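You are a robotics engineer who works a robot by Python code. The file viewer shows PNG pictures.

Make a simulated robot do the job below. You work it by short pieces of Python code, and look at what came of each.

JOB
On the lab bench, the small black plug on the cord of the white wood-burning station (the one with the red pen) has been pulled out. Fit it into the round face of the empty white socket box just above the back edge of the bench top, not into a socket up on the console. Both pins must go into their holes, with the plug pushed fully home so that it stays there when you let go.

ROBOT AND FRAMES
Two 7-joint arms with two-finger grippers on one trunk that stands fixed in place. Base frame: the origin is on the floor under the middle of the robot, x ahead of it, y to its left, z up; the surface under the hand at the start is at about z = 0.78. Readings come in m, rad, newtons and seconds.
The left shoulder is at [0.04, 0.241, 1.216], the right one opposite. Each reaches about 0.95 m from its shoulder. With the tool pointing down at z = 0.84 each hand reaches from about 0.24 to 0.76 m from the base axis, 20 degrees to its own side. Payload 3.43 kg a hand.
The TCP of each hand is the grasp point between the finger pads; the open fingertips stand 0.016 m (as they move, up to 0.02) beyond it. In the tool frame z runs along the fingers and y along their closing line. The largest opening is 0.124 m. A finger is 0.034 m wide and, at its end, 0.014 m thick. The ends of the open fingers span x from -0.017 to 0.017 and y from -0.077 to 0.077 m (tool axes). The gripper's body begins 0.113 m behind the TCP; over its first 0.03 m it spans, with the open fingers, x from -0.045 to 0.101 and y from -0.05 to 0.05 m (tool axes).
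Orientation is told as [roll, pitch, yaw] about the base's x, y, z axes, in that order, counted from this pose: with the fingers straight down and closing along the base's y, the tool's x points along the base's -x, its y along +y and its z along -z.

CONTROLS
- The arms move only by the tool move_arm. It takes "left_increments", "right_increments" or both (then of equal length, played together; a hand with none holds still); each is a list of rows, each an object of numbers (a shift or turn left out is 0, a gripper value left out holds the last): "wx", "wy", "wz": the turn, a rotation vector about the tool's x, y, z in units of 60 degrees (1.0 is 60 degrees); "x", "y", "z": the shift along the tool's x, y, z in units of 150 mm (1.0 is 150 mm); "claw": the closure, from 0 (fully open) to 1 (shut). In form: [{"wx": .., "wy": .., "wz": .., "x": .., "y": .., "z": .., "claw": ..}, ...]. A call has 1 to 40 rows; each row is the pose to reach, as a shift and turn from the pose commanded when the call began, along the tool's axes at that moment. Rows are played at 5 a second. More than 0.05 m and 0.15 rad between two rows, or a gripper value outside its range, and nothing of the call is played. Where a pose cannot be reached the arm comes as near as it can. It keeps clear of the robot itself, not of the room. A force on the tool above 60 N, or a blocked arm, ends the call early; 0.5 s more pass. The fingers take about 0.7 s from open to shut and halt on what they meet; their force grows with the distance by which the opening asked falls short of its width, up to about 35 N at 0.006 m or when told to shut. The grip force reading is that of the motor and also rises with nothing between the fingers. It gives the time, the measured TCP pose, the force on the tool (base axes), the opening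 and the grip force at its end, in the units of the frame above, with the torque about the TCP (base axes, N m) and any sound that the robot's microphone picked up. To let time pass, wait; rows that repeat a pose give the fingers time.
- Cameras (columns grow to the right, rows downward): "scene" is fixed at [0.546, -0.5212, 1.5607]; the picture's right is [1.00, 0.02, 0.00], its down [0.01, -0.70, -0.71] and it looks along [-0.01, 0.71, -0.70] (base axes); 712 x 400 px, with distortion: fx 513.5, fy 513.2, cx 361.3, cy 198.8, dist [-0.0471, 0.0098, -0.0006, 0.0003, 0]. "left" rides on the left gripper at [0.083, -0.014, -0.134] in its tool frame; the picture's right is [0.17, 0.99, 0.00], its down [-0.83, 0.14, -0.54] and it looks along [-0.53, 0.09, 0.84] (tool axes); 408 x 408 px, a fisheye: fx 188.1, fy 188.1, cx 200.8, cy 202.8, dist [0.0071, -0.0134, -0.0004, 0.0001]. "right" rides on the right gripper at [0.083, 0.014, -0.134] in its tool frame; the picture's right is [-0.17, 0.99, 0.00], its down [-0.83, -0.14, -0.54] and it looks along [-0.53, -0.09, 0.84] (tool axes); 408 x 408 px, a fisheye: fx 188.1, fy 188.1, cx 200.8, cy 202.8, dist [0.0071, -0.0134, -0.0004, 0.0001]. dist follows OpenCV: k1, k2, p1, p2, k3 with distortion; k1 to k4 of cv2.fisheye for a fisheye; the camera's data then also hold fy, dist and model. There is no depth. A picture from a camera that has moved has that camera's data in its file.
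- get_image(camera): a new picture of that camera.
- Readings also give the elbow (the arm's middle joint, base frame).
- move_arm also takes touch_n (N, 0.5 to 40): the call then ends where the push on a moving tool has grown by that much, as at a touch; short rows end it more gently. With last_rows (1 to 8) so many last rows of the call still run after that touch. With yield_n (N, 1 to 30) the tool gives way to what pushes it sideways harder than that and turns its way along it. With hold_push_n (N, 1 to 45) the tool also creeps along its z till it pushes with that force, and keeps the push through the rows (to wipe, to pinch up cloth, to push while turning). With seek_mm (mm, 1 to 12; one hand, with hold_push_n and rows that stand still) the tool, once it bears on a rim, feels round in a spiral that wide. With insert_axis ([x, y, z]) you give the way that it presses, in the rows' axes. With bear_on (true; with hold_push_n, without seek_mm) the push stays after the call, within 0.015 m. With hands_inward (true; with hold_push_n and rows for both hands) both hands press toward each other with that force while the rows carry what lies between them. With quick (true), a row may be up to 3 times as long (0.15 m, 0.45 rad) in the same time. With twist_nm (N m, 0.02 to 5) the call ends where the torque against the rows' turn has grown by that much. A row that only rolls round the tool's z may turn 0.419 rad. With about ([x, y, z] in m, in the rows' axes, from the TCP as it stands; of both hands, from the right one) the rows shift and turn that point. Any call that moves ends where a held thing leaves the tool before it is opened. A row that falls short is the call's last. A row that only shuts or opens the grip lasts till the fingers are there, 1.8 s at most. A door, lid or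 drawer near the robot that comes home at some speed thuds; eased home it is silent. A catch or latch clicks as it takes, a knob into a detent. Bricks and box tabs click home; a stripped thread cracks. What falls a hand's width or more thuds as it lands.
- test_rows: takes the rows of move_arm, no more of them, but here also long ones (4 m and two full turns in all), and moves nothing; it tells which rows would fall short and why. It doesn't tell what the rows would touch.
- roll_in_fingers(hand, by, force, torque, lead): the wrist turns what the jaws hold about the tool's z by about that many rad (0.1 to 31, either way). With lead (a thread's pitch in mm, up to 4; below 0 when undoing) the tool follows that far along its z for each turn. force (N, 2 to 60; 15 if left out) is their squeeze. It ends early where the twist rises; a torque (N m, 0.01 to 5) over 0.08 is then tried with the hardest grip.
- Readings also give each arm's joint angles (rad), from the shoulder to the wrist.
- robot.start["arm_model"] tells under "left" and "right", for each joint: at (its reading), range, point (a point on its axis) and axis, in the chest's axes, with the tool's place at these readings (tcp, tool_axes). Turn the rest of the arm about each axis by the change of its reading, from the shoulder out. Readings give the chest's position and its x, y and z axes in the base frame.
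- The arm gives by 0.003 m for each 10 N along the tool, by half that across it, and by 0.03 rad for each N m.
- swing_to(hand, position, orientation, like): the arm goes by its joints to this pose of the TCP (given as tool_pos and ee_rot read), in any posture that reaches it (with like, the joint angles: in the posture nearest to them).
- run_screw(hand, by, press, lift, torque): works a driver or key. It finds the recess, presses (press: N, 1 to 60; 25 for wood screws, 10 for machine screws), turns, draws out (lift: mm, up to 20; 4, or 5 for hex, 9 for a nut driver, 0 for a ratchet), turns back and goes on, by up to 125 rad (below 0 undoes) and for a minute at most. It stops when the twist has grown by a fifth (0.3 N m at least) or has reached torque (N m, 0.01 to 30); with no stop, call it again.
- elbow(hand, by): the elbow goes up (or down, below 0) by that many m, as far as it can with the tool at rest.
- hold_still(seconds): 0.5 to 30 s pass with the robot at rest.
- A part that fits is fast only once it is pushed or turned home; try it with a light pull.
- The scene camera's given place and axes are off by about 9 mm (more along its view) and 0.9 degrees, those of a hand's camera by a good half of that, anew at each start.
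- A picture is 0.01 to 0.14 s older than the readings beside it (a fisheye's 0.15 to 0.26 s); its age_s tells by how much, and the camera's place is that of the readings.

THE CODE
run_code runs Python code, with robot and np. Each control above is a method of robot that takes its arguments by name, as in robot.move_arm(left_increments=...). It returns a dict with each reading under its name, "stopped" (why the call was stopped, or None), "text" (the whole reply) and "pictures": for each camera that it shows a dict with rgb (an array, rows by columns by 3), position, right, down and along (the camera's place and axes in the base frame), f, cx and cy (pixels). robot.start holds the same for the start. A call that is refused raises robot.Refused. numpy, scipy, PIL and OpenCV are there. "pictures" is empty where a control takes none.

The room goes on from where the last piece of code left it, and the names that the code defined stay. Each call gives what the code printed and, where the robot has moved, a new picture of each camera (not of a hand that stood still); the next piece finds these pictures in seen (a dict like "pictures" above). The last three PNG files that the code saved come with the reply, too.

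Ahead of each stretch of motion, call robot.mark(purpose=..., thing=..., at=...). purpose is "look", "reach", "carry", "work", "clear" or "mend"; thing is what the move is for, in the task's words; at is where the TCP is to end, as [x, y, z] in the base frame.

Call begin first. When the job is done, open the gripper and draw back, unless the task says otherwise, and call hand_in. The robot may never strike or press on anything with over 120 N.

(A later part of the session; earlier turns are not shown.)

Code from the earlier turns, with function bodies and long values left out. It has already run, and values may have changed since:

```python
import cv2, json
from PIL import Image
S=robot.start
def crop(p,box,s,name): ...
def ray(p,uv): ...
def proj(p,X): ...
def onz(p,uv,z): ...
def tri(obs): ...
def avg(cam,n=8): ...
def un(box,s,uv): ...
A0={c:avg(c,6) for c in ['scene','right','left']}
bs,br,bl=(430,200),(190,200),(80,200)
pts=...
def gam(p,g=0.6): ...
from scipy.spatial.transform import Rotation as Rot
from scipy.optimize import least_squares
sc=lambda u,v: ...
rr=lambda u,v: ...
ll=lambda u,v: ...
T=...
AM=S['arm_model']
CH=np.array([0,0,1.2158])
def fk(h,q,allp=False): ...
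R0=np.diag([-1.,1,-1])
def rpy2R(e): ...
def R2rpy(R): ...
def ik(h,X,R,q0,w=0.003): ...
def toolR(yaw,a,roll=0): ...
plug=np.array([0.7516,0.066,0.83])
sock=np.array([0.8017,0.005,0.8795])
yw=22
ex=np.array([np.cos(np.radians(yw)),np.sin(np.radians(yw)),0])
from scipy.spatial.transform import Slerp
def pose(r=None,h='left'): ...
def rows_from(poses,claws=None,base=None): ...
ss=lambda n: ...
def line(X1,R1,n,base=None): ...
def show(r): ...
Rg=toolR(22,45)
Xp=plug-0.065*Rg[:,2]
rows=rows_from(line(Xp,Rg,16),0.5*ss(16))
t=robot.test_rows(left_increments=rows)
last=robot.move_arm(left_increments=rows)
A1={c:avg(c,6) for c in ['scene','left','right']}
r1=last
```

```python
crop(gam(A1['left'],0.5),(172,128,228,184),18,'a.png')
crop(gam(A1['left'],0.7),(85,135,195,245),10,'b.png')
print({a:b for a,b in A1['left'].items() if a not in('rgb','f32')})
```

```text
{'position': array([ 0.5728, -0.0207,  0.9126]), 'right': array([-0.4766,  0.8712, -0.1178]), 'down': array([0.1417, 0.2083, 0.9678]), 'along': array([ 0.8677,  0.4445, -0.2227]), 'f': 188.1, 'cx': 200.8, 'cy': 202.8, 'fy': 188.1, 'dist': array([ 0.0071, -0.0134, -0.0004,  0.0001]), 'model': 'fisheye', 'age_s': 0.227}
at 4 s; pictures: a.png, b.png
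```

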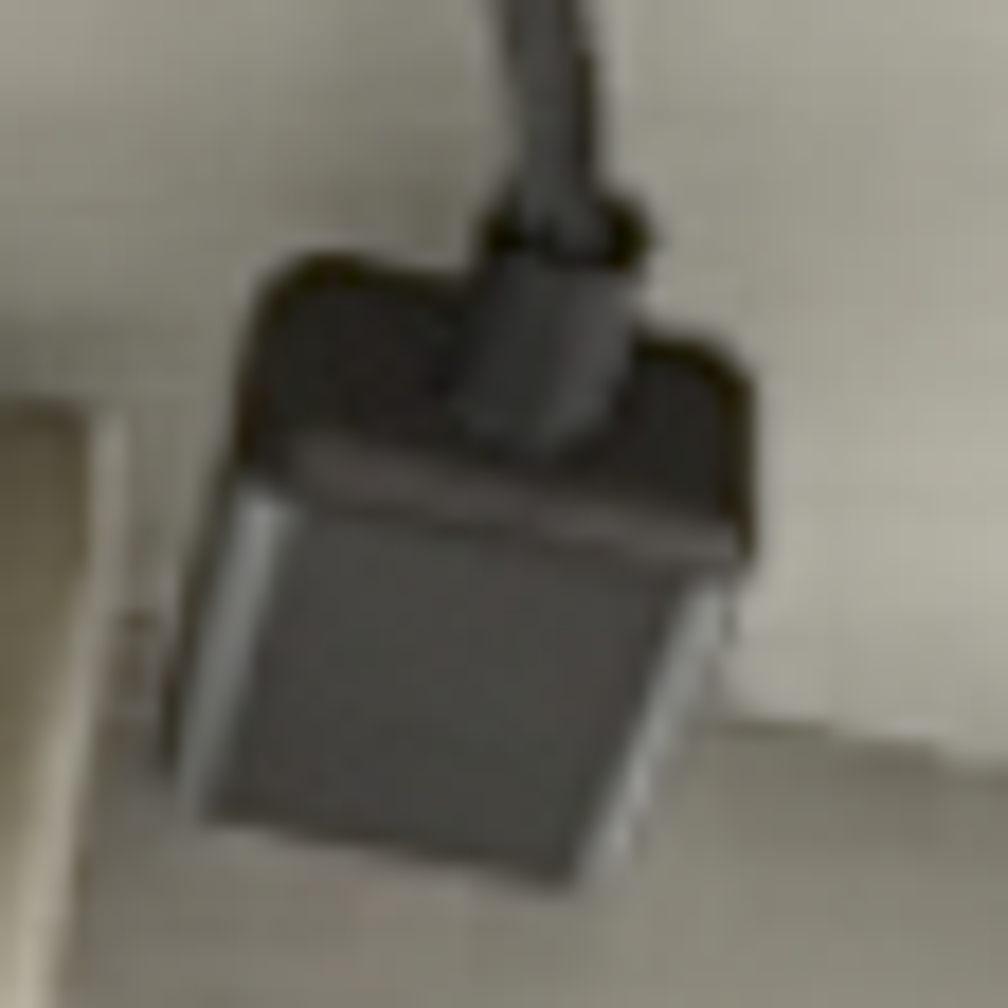

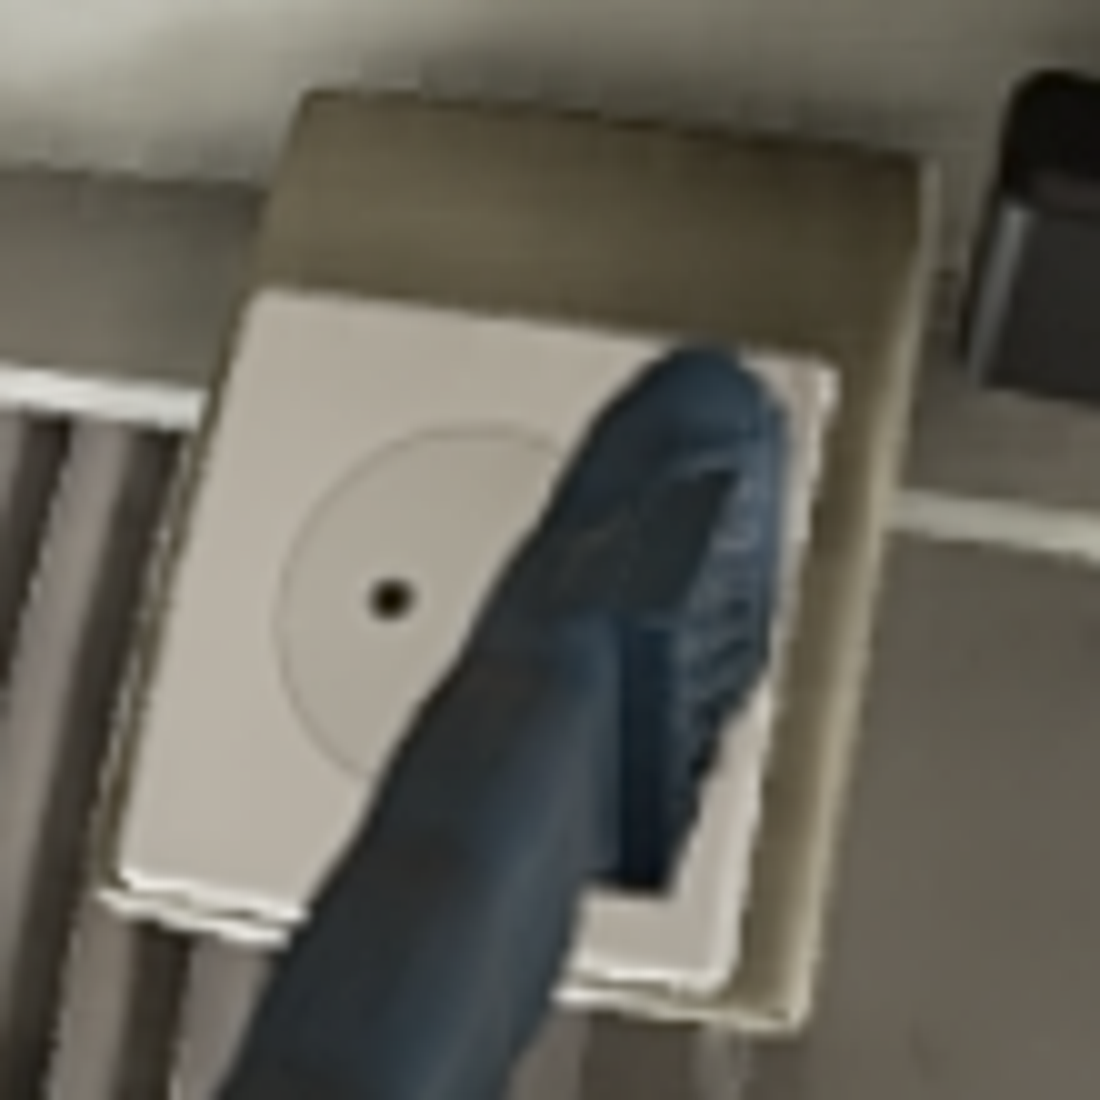

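```python
def corr(p,d):
    q=dict(p); Rm=np.stack([p['right'],p['down'],p['along']],1)
    U,_,V=np.linalg.svd(Rm); Rm=U@V
    q['position']=p['position']+Rm@d[:3]; R2=Rm@Rot.from_rotvec(d[3:6]).as_matrix()
    q['right'],q['down'],q['along']=R2.T; return q
def sil(p,uvs,C,R,h,r):
    D=np.atleast_2d(ray(p,uvs)); dist=np.linalg.norm(C-p['position'])
    o=R.T@(p['position']-C); D=D@R
    def sdf(t):
        q=np.abs(o+D*t[:,None])-(h-r); return np.linalg.norm(np.maximum(q,0),axis=1)+np.minimum(q.max(1),0)-r
    lo=np.full(len(D),dist-.05);hi=lo+.1
    for _ in range(22):
        m1=lo+(hi-lo)*.49;m2=lo+(hi-lo)*.51;k=sdf(m1)<sdf(m2);hi=np.where(k,m2,hi);lo=np.where(k,lo,m1)
    return sdf((lo+hi)/2)/dist*p['f']
V={'s0':(A0['scene'],'scene'),'r0':(A0['right'],'right'),'l0':(A0['left'],'left'),'l1':(A1['left'],'left')}
TP={'l0':pose(S),'l1':pose(r1)}
def dark(p,uv,rad=2.6):
    g=p['f32'].mean(2); uv=np.array(uv,float)
    yy,xx=np.mgrid[:g.shape[0],:g.shape[1]]
    for _ in range(4):
        d=np.hypot(xx-uv[0],yy-uv[1]); bg=np.median(g[(d>rad)&(d<rad+1.5)])
        w=np.clip(bg*0.95-g,0,None)*(d<=rad); uv=np.array([(w*xx).sum(),(w*yy).sum()])/w.sum()
    return uv
O=[]
for k in ['holeL','holeR','plateTL','plateTR','plateBL','plateBR']:
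    a,b,c=pts[k]; sg=0.3 if 'hole' in k else 0.7
    ua=un(bs,6,a)
    if 'hole' in k: ua=dark(A0['scene'],ua)
    O+=[(k,'s0',ua,sg*.7),(k,'r0',un(br,8,b),sg),(k,'l0',un(bl,8,c),sg)]
l1=lambda u,v:un((85,135),10,(u,v))
O+=[('holeR','l1',dark(A1['left'],l1(389,598),3.5),.2),('plateBR','l1',l1(255,288),.7),('plateBL','l1',l1(828,363),.8),('plateTR','l1',l1(115,882),.7),('plateTL','l1',l1(718,992),.8)]
O+=[('boxBR','l1',l1(303,88),1),('boxBR','s0',un(bs,6,(622,697)),1),('boxBR','r0',rr(401,501)[1],1),('boxBR','l0',ll(484,491)[1],1),
    ('boxBL','l1',l1(932,157),1),('boxBL','s0',un(bs,6,(442,458)),1),
    ('boxTR','l1',l1(92,900),1),('boxTR','s0',un(bs,6,(728,452)),1),('boxTL','l1',l1(797,1028),1),('boxTL','s0',un(bs,6,(522,197)),1)]
for k,(a,b,c) in {'mat1':(sc(821,741),rr(276,340),ll(369,272)),'mat3':(sc(661,359),rr(780,130),ll(962,202)),'magn':T['magn'],'bar1':T['bar1']}.items():
    O+=[(k,'s0',a[1],.5),(k,'r0',b[1],.5),(k,'l0',c[1],.5)]
O+=[('mat2','s0',sc(409,413)[1],.5),('mat2','r0',np.array([306,82]),1),('mat2','l0',np.array([235,70]),1)]
SIL={'s0':[un((455,235),16,u) for u in [(300,285),(380,250),(450,218),(495,203),(540,250),(580,320),(620,395),(641,460),(620,500),(540,537),(460,572),(380,608),(335,580),(312,530),(240,400),(223,345),(245,308)]],
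 'l1':[un((172,128),18,u) for u in [(325,250),(275,272),(245,340),(228,440),(195,580),(168,700),(165,780),(250,835),(400,862),(550,890),(690,750),(735,630),(756,530),(757,430),(745,365),(690,332),(420,268)]]}
class Prob:
    def __init__(s): s.v={};s.pr={}
    def add(s,k,x,sig=None,mu=None): s.v[k]=np.array(x,float).ravel(); s.pr[k]=None if sig is None else (np.array(x if mu is None else mu,float).ravel(),np.array(sig,float))
    def unpack(s,x):
        o={};i=0
        for k,v in s.v.items(): o[k]=x[i:i+len(v)];i+=len(v)
        return o
    def solve(s,f):
        def g(x):
            d=s.unpack(x); return np.concatenate([np.ravel(r) for r in f(d).values()]+[(d[k]-p[0])/p[1] for k,p in s.pr.items() if p is not None])
        r=least_squares(g,np.concatenate(list(s.v.values())),x_scale='jac',diff_step=None,loss='soft_l1',f_scale=2,max_nfev=60)
        s.v=s.unpack(r.x); s.sd=s.unpack(np.sqrt(np.diag(np.linalg.pinv(r.jac.T@r.jac)))); s.cost=r.cost; return s.v
B=Prob()
B.add('scene',np.zeros(6),[.005,.005,.009,.009,.009,.009])
for c in['left','right']:B.add(c,np.zeros(6),[.003]*3+[.005]*3)
for v in['l0','l1']:B.add('n'+v,np.zeros(6),[.0005]*3+[.0015]*3)
B.add('sock',[*sock,np.radians(22)]);B.add('plate',[.04,.04,.001],[.002,.002,.001]);B.add('box',[.012,.047,.044,-.078],[.01]*4)
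for k in['mat1','mat2','mat3','magn','bar1']:B.add(k,tri([(V[v][0],u) for kk,v,u,_ in O if kk==k])[0])
B.add('plug',[*plug,0,-.3,np.radians(22)]);B.add('dim',[.02,.018,.01,.004],[.004,.004,.004,.001])
def spt(d,k):
    if k in d: return d[k]
    Rz=Rot.from_euler('z',d['sock'][3]).as_matrix(); sy=1 if k[-1]=='L' else -1
    if 'hole' in k: l=[0,.0095*sy,0]
    elif 'plate' in k: l=[d['plate'][2],d['plate'][0]*sy,d['plate'][1]*(1 if k[-2]=='T' else -1)]
    else: l=[d['box'][0],d['box'][1]*sy,d['box'][2] if k[-2]=='T' else d['box'][3]]
    return d['sock'][:3]+Rz@np.array(l)
def cams(d): return {v:corr(p,d[c]+d.get('n'+v,0)) for v,(p,c) in V.items()}
def res(d):
    C=cams(d);o={}
    for k,v,u,sg in O:o[k+v]=(proj(C[v],spt(d,k))-u)/sg
    Rp=Rot.from_euler('xyz',d['plug'][3:]).as_matrix()
    for v,u in SIL.items():o['sil'+v]=sil(C[v],u,d['plug'][:3],Rp,d['dim'][:3],d['dim'][3])/.35
    o['flat']=np.array([d['mat1'][2]-d['mat2'][2],d['mat1'][2]-d['mat3'][2]])/.0005
    return o
d=B.solve(res)
for k in d:print(k,d[k],B.sd[k])
print(np.degrees(d['plug'][3:]),np.degrees(d['sock'][3]),B.cost)
print({k:np.round(v,1).tolist() for k,v in res(d).items() if np.abs(v).max()>1.3})
```

```text
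scene [ 0.0004  0.0023 -0.0093 -0.0093  0.0044  0.0023] [0.0038 0.0038 0.0045 0.0037 0.0039 0.0034]
left [ 0.0009  0.0004  0.0043  0.0083  0.0049 -0.0013] [0.0025 0.0024 0.0022 0.0042 0.0032 0.0032]
right [-0.0012  0.0001  0.0028  0.0036 -0.0031  0.0022] [0.0026 0.0025 0.0024 0.0037 0.0039 0.0034]
nl0 [ 0.0001 -0.0002  0.      0.001   0.0005  0.0001] [0.0005 0.0005 0.0005 0.0016 0.0014 0.0014]
nl1 [-0.0001  0.0002  0.0001 -0.0003 -0.0001 -0.0002] [0.0005 0.0005 0.0005 0.0015 0.0015 0.0014]
sock [0.8146 0.0044 0.8612 0.3841] [0.0026 0.0025 0.0025 0.0091]
plate [0.0409 0.0414 0.002 ] [0.0004 0.0005 0.0005]
box [ 0.0115  0.0489  0.0442 -0.0783] [0.0011 0.0007 0.001  0.0014]
mat1 [ 0.6221 -0.139   0.7811] [0.0026 0.0027 0.0031]
mat2 [0.202  0.2265 0.7811] [0.0034 0.0033 0.0032]
mat3 [0.4666 0.3153 0.781 ] [0.0026 0.0032 0.0032]
magn [0.4913 0.1867 0.9093] [0.0022 0.0026 0.0028]
bar1 [0.381  0.2528 0.8533] [0.0025 0.003  0.0034]
plug [ 0.7634  0.0665  0.8113  0.0134 -0.3343  0.3046] [0.0026 0.0027 0.0027 0.0248 0.0351 0.0169]
dim [0.0187 0.0169 0.0117 0.0045] [0.0003 0.0003 0.0005 0.0007]
[  0.7694 -19.1538  17.4507] 22.00965439163168 21.682343842643345
{'plateTLs0': [-0.5, -1.3], 'plateTLr0': [-0.6, -1.3], 'plateTLl0': [-1.1, -1.4]}
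at 4 s; pictures: none, as the robot has not moved
```

```python
def rect(p,O_,u,v,ur,vr,s=10,g=0.5):
    a=np.arange(ur[0]*s,ur[1]*s)/s/1000;b=np.arange(vr[0]*s,vr[1]*s)/s/1000
    aa,bb=np.meshgrid(a,b);X=O_+aa.reshape(-1,1)*u+bb.reshape(-1,1)*v
    m=proj(p,X).reshape(*aa.shape,2).astype(np.float32)
    im=cv2.remap(gam(p,g),m[...,0],m[...,1],cv2.INTER_CUBIC)
    for x in range(ur[0],ur[1]):
        for y in range(vr[0],vr[1]):
            if x%5==0 and y%5==0: cv2.circle(im,((x-ur[0])*s,(y-vr[0])*s),4 if x==0 and y==0 else (2 if x%10==0 and y%10==0 else 1),(255,255,0),-1)
    return im
C=cams(d);X,R=pose(r1)
ims=[rect(C['l1'],X+sg*R[:,1]*0.0613/2,R[:,0],R[:,2],(-30,30),(-35,35)) for sg in(-1,1)]
Image.fromarray(np.hstack(ims)).save('a.png')
crop(gam(A1['left'],0.5),(130,160,275,245),10,'b.png')
crop(gam(A0['left'],0.5),(95,160,300,250),7,'c.png')
```

```text
at 4 s; pictures: a.png, b.png, c.png
```

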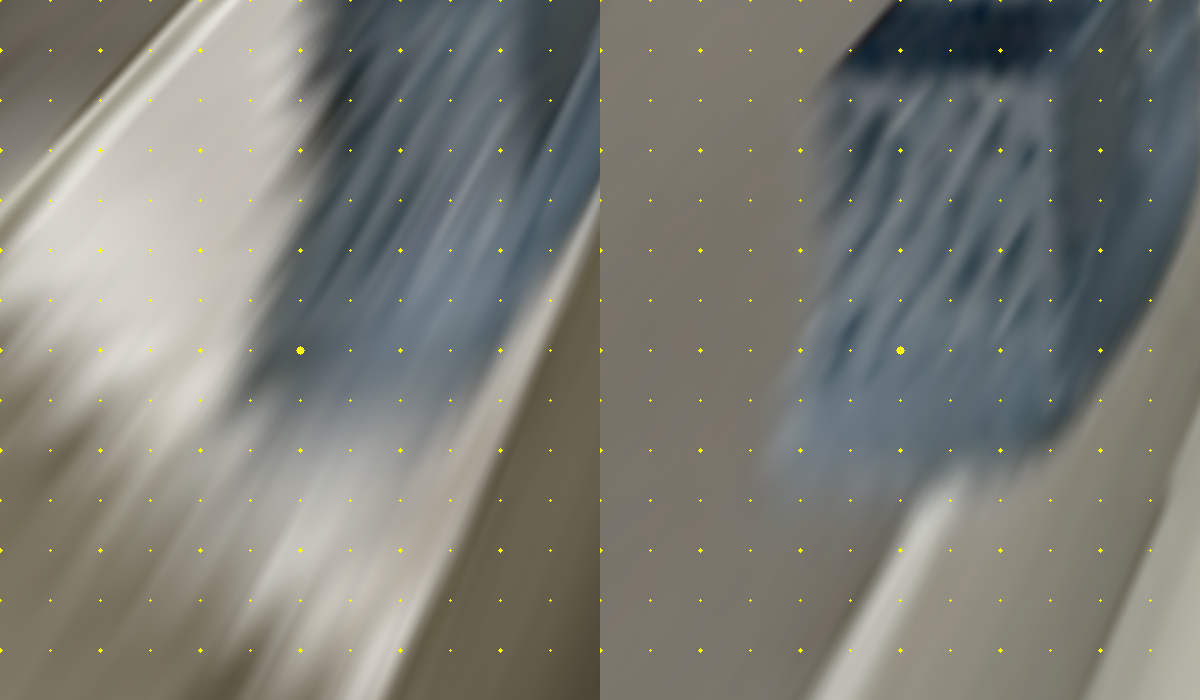

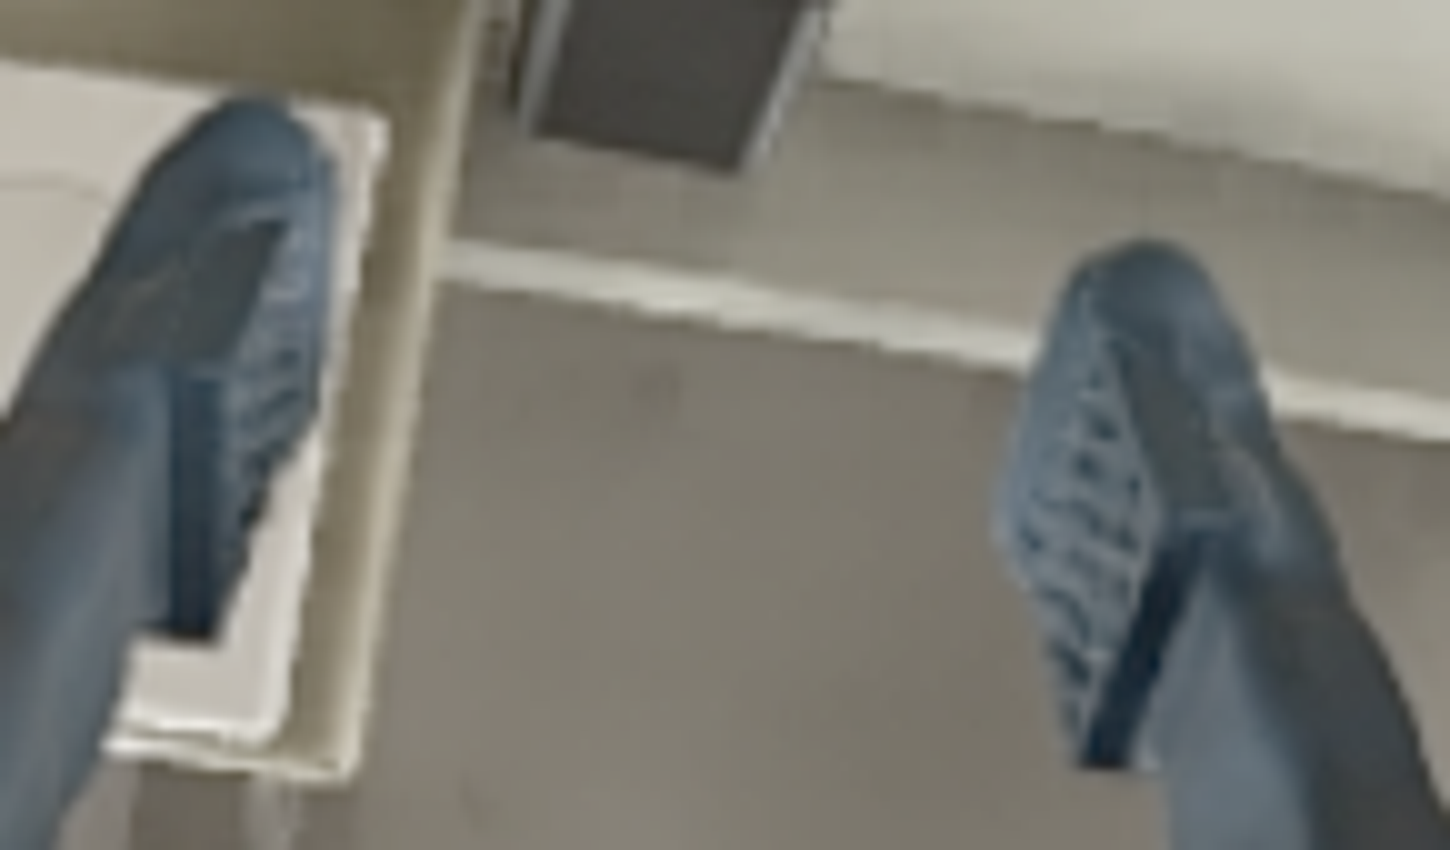

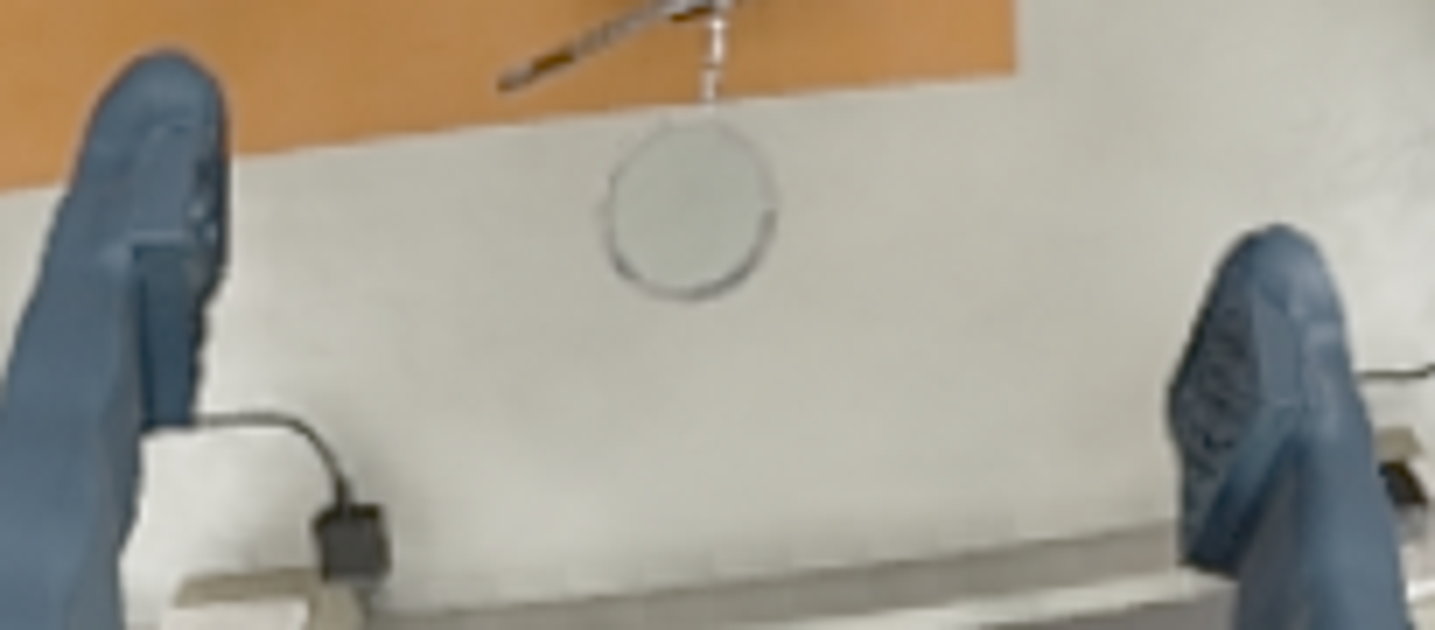

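```python
f1=lambda u,v:un((130,160),10,(u,v)); f0=lambda u,v:un((95,160),7,(u,v))
FO=[('fb1','l1',(1,-1),f1(222,375)),('fb1','l1',(-1,-1),f1(213,638)),('fb1','l1',(1,1),f1(1163,528)),('fb1','l1',(-1,1),f1(1078,768)),
('fb0','l0',(1,-1),f0(192,246)),('fb0','l0',(-1,-1),f0(191,425)),('fb0','l0',(1,1),f0(1268,407)),('fb0','l0',(-1,1),f0(1183,562))]
B.add('fb1',[.01,.03,-.02]);B.add('fb0',[.01,.05,-.02])
def res2(d):
    o=res(d)
    for i,(k,v,s,u) in enumerate(FO):
        X,R=TP[v];o['f%d'%i]=(proj(corr(V[v][0],d['left']),X+R@(d[k]*[s[0],s[1],1]))-u)/.5
    return o
d=B.solve(res2)
for k in d:print(k,d[k],B.sd[k])
print(np.degrees(d['plug'][3:]),np.degrees(d['sock'][3]),B.cost)
print({k:np.round(v,1).tolist() for k,v in res2(d).items() if np.abs(v).max()>1.3})
C=cams(d);X,R=pose(r1)
ims=[rect(C['l1'],X+sg*R[:,1]*d['fb1'][1],R[:,0],R[:,2],(-30,30),(-35,35)) for sg in(-1,1)]
Image.fromarray(np.hstack(ims)).save('a.png')
s1=corr(A1['scene'],d['scene'])
ims=[rect(s1,X+sg*R[:,1],R[:,0],R[:,2],(-30,30),(-35,35)) for sg in(-.036,.031)]
Image.fromarray(np.hstack(ims)).save('b.png')
crop(gam(A0['scene'],0.6),(100,70,220,235),6,'c.png')
```

```text
scene [ 0.0015  0.0014 -0.0111 -0.0109  0.0031 -0.0002] [0.0038 0.0037 0.0042 0.0036 0.0039 0.0033]
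left [ 0.0014  0.0001  0.0046  0.0094  0.0036 -0.0071] [0.0005 0.0023 0.0022 0.0042 0.003  0.0023]
right [-0.0016 -0.      0.0028  0.0024 -0.0033 -0.0003] [0.0024 0.0024 0.0024 0.0034 0.0036 0.0032]
nl0 [ 0.0001 -0.0002  0.      0.0009  0.0003  0.0004] [0.0005 0.0005 0.0005 0.0016 0.0014 0.0015]
nl1 [-0.      0.0002  0.0001 -0.0004 -0.      0.0003] [0.0005 0.0005 0.0005 0.0015 0.0015 0.0014]
sock [0.8156 0.0046 0.861  0.3882] [0.0025 0.0013 0.0023 0.009 ]
plate [0.041  0.0415 0.002 ] [0.0004 0.0005 0.0005]
box [ 0.0115  0.049   0.0444 -0.0785] [0.0011 0.0007 0.001  0.0014]
mat1 [ 0.6231 -0.1398  0.7809] [0.0025 0.0018 0.003 ]
mat2 [0.2016 0.2244 0.7809] [0.0032 0.0022 0.0031]
mat3 [0.4659 0.314  0.7809] [0.0025 0.0021 0.003 ]
magn [0.491  0.1863 0.9089] [0.0021 0.0014 0.0027]
bar1 [0.3805 0.2516 0.8531] [0.0024 0.0018 0.0033]
plug [ 0.7641  0.0667  0.8106  0.0082 -0.3349  0.3074] [0.0026 0.0014 0.0025 0.0247 0.035  0.0168]
dim [0.0188 0.017  0.0117 0.0045] [0.0003 0.0003 0.0005 0.0007]
fb1 [ 0.0116  0.0337 -0.0202] [0.0004 0.0009 0.0037]
fb0 [ 0.0115  0.0565 -0.0239] [0.0004 0.0016 0.0036]
[  0.4726 -19.1903  17.6124] 22.240577912162845 32.09309532438753
{'plateTLs0': [-0.5, -1.4], 'plateTLl0': [-1.2, -1.3], 'plateBLs0': [0.2, -1.4], 'boxBLs0': [-0.4, -1.4], 'boxTLl1': [-1.3, -0.5], 'f0': [-0.3, 1.6], 'f2': [0.7, -1.4], 'f3': [-0.3, -1.6], 'f4': [-1.8, -0.2], 'f5': [2.1, 0.2], 'f7': [1.4, 0.2]}
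at 4 s; pictures: a.png, b.png, c.png
```

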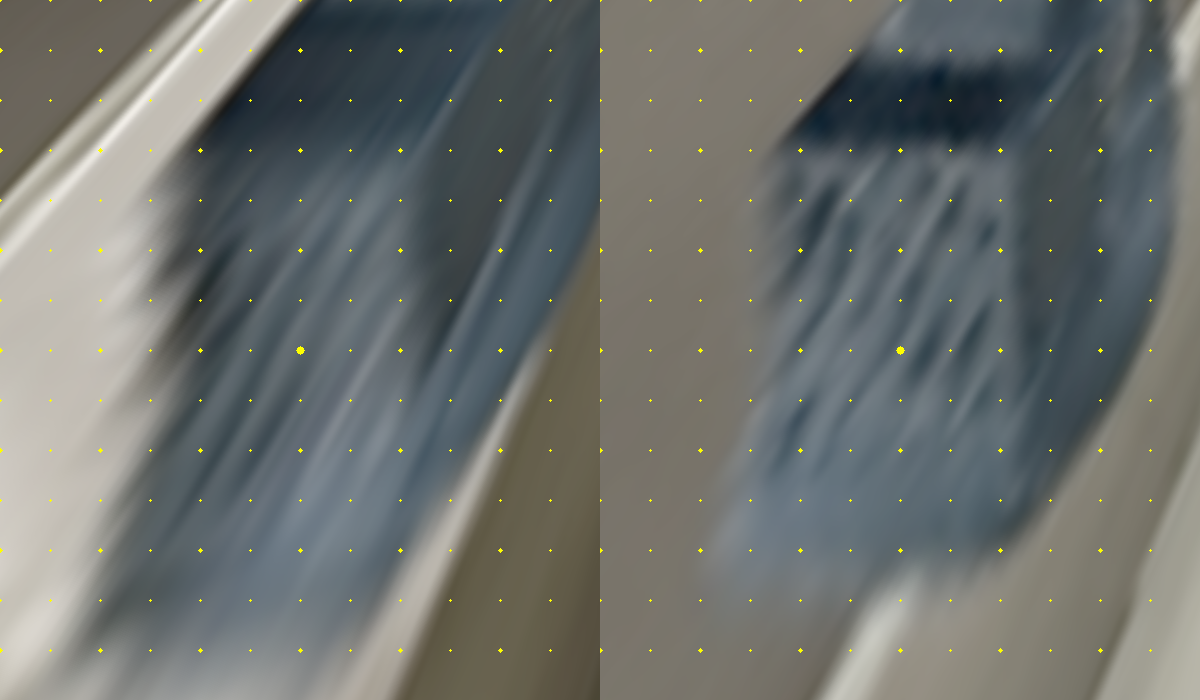

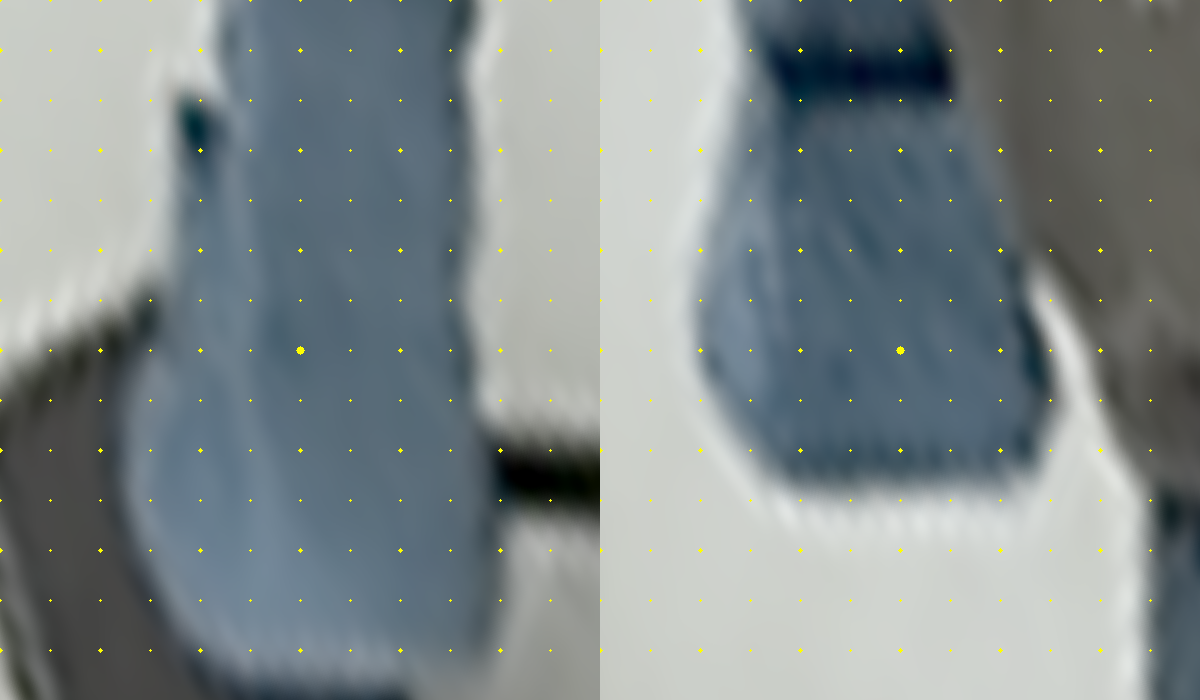

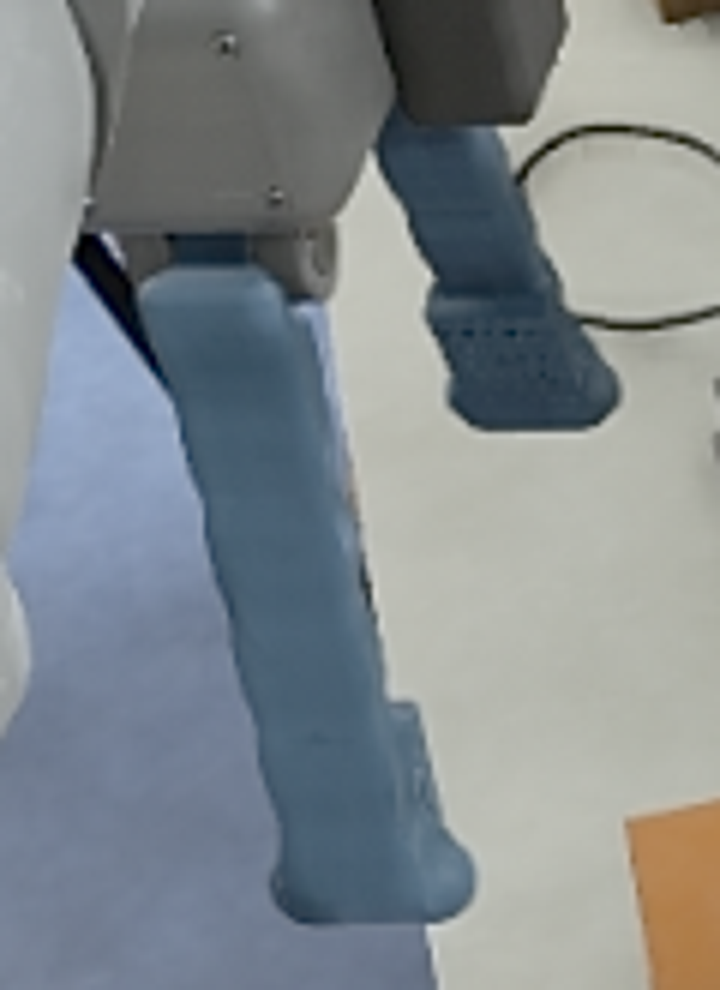

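```python
Rp=Rot.from_euler('xyz',d['plug'][3:]).as_matrix(); pc=d['plug'][:3]
Rg=toolR(17.8,48); Xg=pc+0.0018*Rp[:,2]-0.015*Rg[:,2]
print(Xg)
robot.mark(purpose='reach',thing='small black plug',at=Xg.tolist())
cmd=(Xp,toolR(22,45))
last=robot.move_arm(left_increments=rows_from(line(Xg,Rg,6),0.5+0.08*ss(6))); show(last)
A2={c:avg(c,6) for c in ['scene','left']}; r2=last
crop(gam(A2['left'],0.6),(140,150,260,260),9,'a.png')
crop(gam(A2['scene'],0.7),(440,210,560,310),9,'b.png')
```

```text
[0.753  0.0631 0.8223]
t: 5.7
left_tool_pos: [0.7529, 0.0644, 0.8203]
left_ee_rot: [0.004, -0.837, 0.311]
left_force: [-0.5, 0.2, 0.7]
left_wrist_torque: [0.01, 0.04, -0.06]
left_finger_gap: 0.053
left_gripper_force: 0.1
left_joint angles: [1.452, 0.056, -2.126, 1.082, -2.724, 1.229, -1.618]
left_elbow: [0.4051, 0.2347, 1.1548]
left joints allow a turn about the tool's z of: [1.571, -4.712]
at 6 s; pictures: scene, left, a.png, b.png
```

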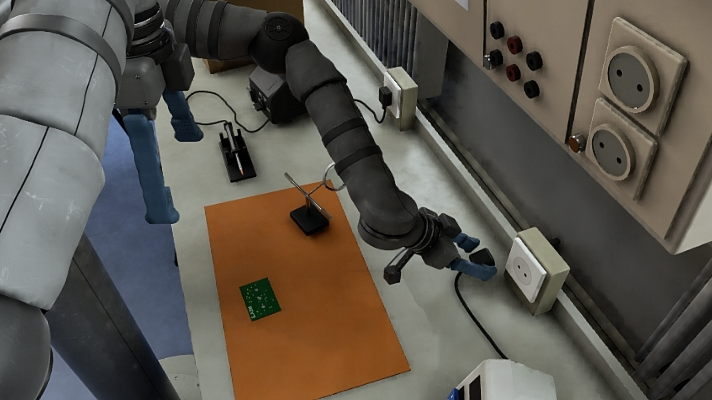

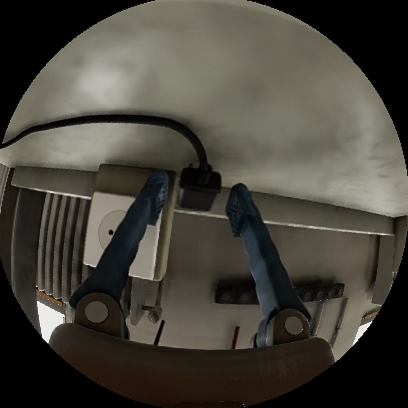

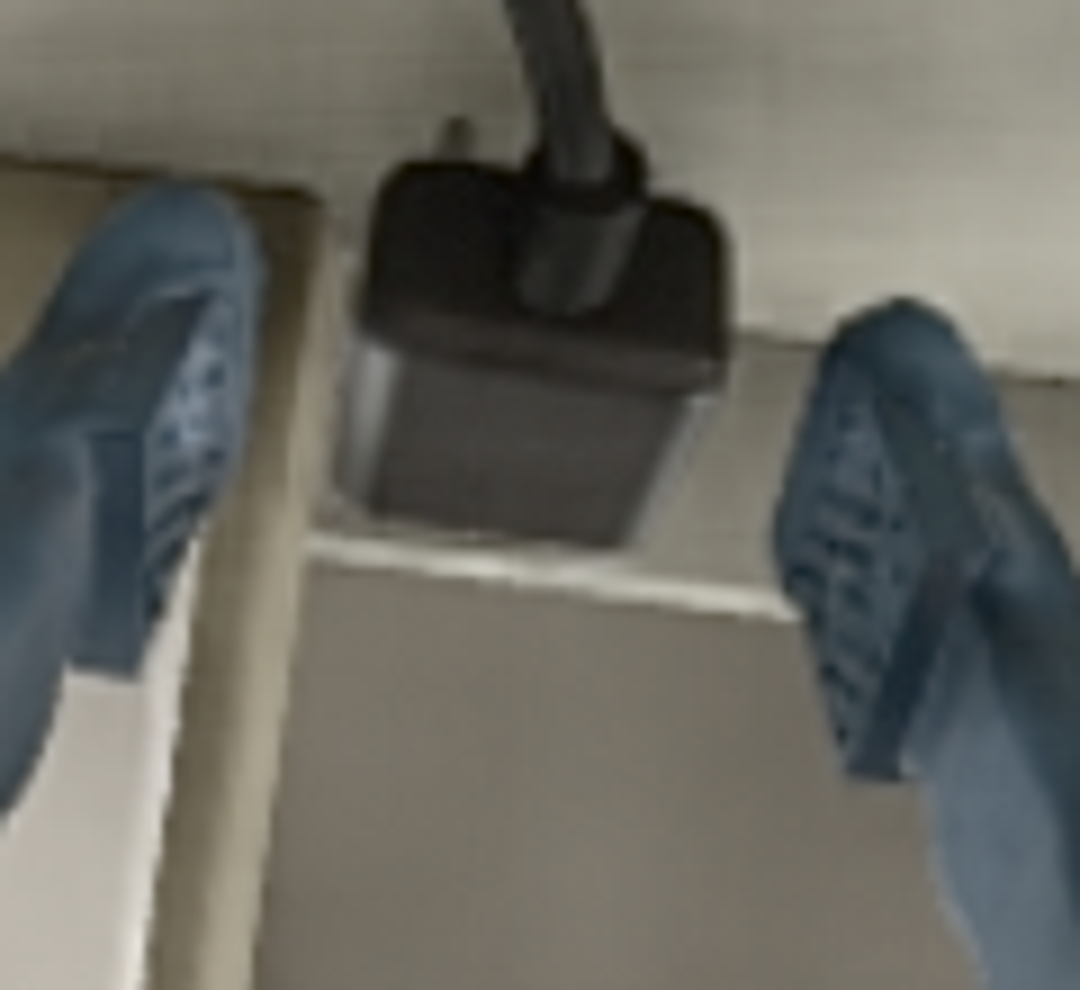

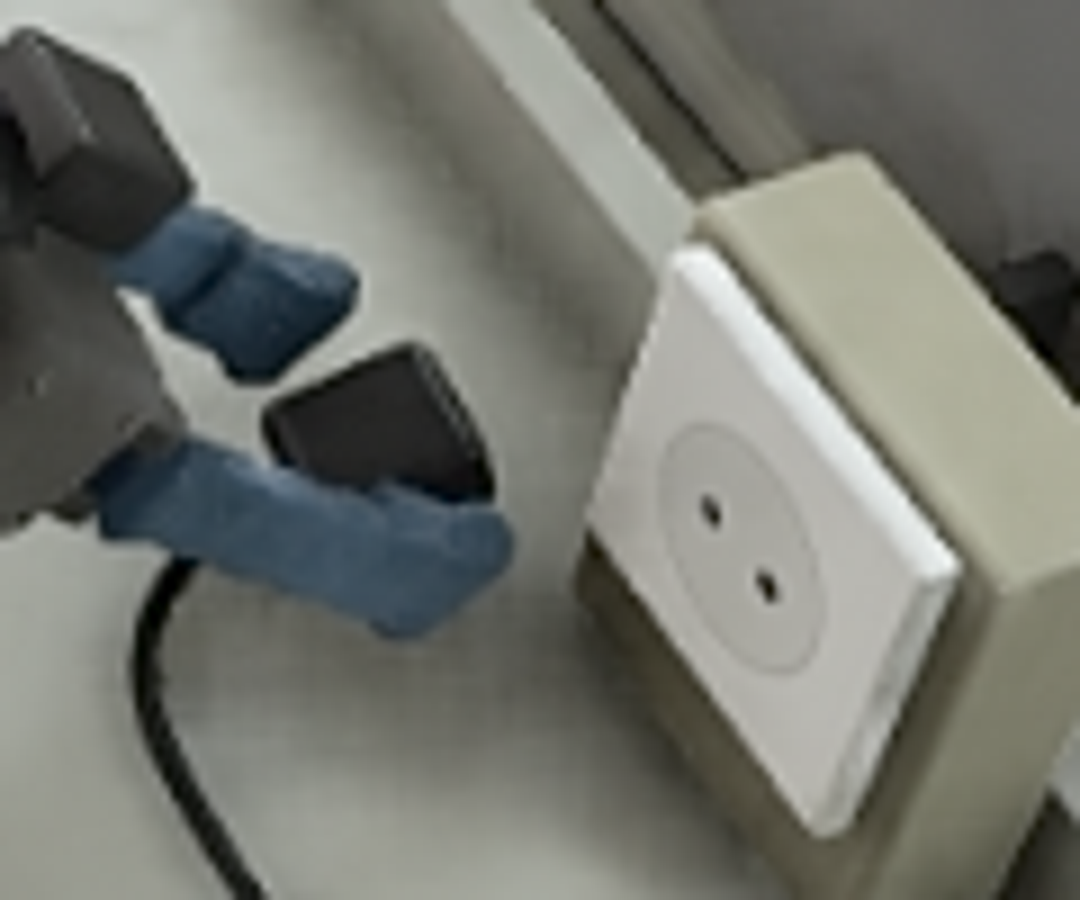

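```python
crop(gam(A2['left'],0.7),(75,155,205,290),8,'a.png')
V['l2']=(A2['left'],'left');TP['l2']=pose(r2);B.add('nl2',np.zeros(6),[.0005]*3+[.0015]*3)
g2=lambda u,v:un((140,150),9,(u,v))
SIL['l2']=[g2(*u) for u in [(420,160),(385,178),(368,240),(355,320),(500,167),(670,198),(715,212),(731,260),(729,350),(690,455),(600,553),(480,535),(335,470)]]
O+=[('holeR','l2',dark(A2['left'],(111,231),4),.2),('boxBL','l2',g2(325,195),1)]
FO+=[('fb2','l2',(1,-1),g2(142,428)),('fb2','l2',(-1,-1),g2(137,678)),('fb2','l2',(1,1),g2(928,555)),('fb2','l2',(-1,1),g2(845,778))];B.add('fb2',[.01,.03,-.02])
d=B.solve(res2)
for k in d:print(k,d[k],B.sd[k])
print(np.degrees(d['plug'][3:]),np.degrees(d['sock'][3]),B.cost)
print({k:np.round(v,1).tolist() for k,v in res2(d).items() if np.abs(v).max()>1.5})
Rp=Rot.from_euler('xyz',d['plug'][3:]).as_matrix(); pc=d['plug'][:3];X,R=pose(r2)
print('plug in tool',R.T@(pc-X));print(R.T@Rp)
C=cams(d);print('pin pred',proj(C['l2'],pc+Rp@[0,-.0095,-.0117-.019]),g2(458,118))
im=np.array(Image.fromarray(gam(A2['scene'],.7)).crop((440,210,560,310)).resize((1080,900),Image.BICUBIC))
for sy in(-1,1):
    q=proj(C['s0'],[X+R@np.array(v)*1e-3 for v in[(11.5,30.5*sy,-20),(-11.5,30.5*sy,-20),(-17,26.5*sy,12),(-13,26.5*sy,20),(13,26.5*sy,20),(17,26.5*sy,12)]])
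    cv2.polylines(im,[((q+.5-[440,210])*9).astype(np.int32)],True,(255,255,0),1)
Image.fromarray(im).save('b.png')
```

```text
scene [ 0.0016  0.0007 -0.0165 -0.0121  0.0029 -0.0009] [0.0038 0.0037 0.0038 0.0035 0.0038 0.0031]
left [ 0.002  -0.0009  0.0031  0.0089  0.0031 -0.0083] [0.0004 0.0024 0.002  0.0039 0.0027 0.0021]
right [-0.0024 -0.0005  0.0013  0.0023 -0.0036 -0.0014] [0.0025 0.0024 0.0022 0.0033 0.0036 0.0032]
nl0 [ 0.0001 -0.0002  0.0001  0.0009  0.0009  0.0002] [0.0005 0.0005 0.0005 0.0015 0.0015 0.0014]
nl1 [-0.0002 -0.0001  0.0005  0.0001 -0.     -0.0001] [0.0004 0.0004 0.0005 0.0014 0.0014 0.0014]
sock [0.8177 0.0046 0.8593 0.3885] [0.0021 0.001  0.0022 0.009 ]
plate [0.0414 0.042  0.0019] [0.0004 0.0005 0.0005]
box [ 0.0114  0.0495  0.045  -0.0792] [0.0011 0.0006 0.001  0.0011]
mat1 [ 0.6239 -0.1412  0.7789] [0.0023 0.0017 0.003 ]
mat2 [0.1994 0.2248 0.7789] [0.0031 0.0021 0.003 ]
mat3 [0.4652 0.3151 0.7788] [0.0023 0.0019 0.003 ]
magn [0.4905 0.1868 0.9078] [0.002  0.0014 0.0027]
bar1 [0.3793 0.2522 0.8517] [0.0023 0.0017 0.0033]
plug [ 0.766   0.0675  0.8078  0.01   -0.3504  0.3035] [0.0022 0.0011 0.0023 0.0145 0.0299 0.0111]
dim [0.0191 0.0174 0.0117 0.0047] [0.0003 0.0002 0.0004 0.0005]
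fb1 [ 0.0119  0.0344 -0.0186] [0.0004 0.0009 0.0037]
fb0 [ 0.0117  0.0577 -0.0224] [0.0004 0.0015 0.0037]
nl2 [ 0.0001  0.0002 -0.0004 -0.0005 -0.0004  0.0005] [0.0004 0.0004 0.0005 0.0015 0.0014 0.0014]
fb2 [ 0.0123  0.0313 -0.023 ] [0.0004 0.0009 0.0037]
[  0.5736 -20.0748  17.3894] 22.258806944221895 56.92139302140434
{'plateTLs0': [-0.5, -1.5], 'f0': [-1.7, 1.3], 'f3': [-1.7, -1.4], 'f4': [-3.2, -0.4], 'f6': [-2.4, 0.0], 'f8': [3.1, 1.1], 'f9': [1.6, 0.2], 'f10': [3.8, -0.9], 'f11': [3.6, -0.2]}
plug in tool [ 0.0003 -0.0011  0.0183]
[[-0.8839 -0.0097 -0.4676]
 [-0.0089  1.     -0.0039]
 [ 0.4676  0.0007 -0.8839]]
pin pred [191.6209 163.6141] [190.4444 162.6667]
at 6 s; pictures: a.png, b.png
```

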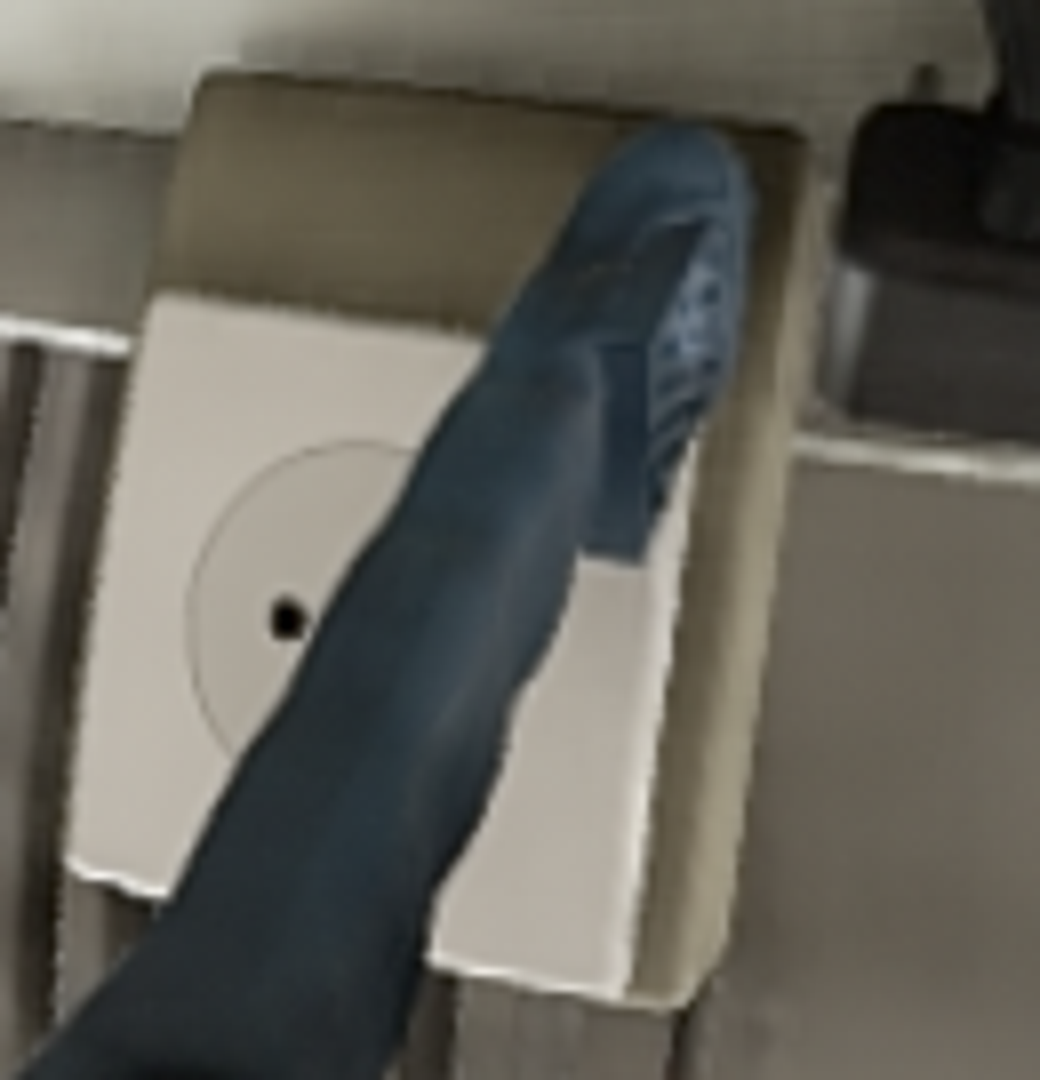

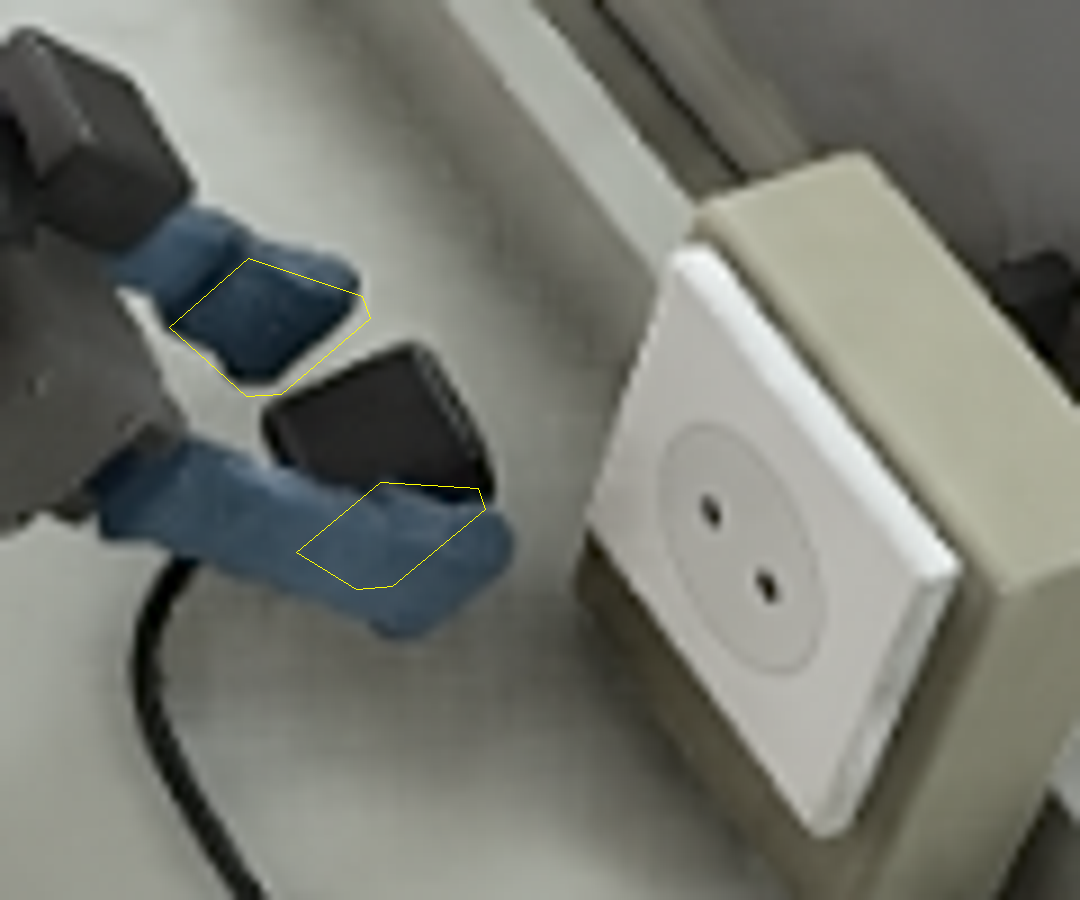

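```python
def camR(p):
    U,_,Vv=np.linalg.svd(np.stack([p['right'],p['down'],p['along']],1));return U@Vv
for v,r in[('l0',S),('l1',r1),('l2',r2)]:
    X,R=pose(r);p=V[v][0];print(v,R.T@(p['position']-X),Rot.from_matrix(R.T@camR(p)).as_rotvec())
    X,R=fk('left',r['left_joint angles']);print('  fk',R.T@(p['position']-X),Rot.from_matrix(R.T@camR(p)).as_rotvec(),X)
X,R=fk('left',AM['left']['at']);p=V['l0'][0];print(R.T@(p['position']-X),Rot.from_matrix(R.T@camR(p)).as_rotvec(),R.T@camR(p))
```

```text
l0 [ 0.083  -0.0141 -0.135 ] [-0.471  -0.398   1.3622]
  fk [ 0.0827 -0.0147 -0.1344] [-0.4711 -0.3966  1.3644] [0.3766 0.1763 1.1498]
l1 [ 0.0829 -0.0134 -0.1329] [-0.4727 -0.3975  1.3657]
  fk [ 0.0838 -0.0136 -0.1331] [-0.4733 -0.3972  1.3657] [0.7101 0.0488 0.8773]
l2 [ 0.0816 -0.0147 -0.1353] [-0.4723 -0.3995  1.3641]
  fk [ 0.0837 -0.0153 -0.1344] [-0.4722 -0.4019  1.3657] [0.7532 0.0654 0.8222]
[ 0.0828 -0.0146 -0.1345] [-0.4716 -0.3976  1.3631] [[ 0.1665 -0.831  -0.5308]
 [ 0.986   0.1399  0.0902]
 [-0.0008 -0.5384  0.8427]]
at 6 s; pictures: none, as the robot has not moved
```

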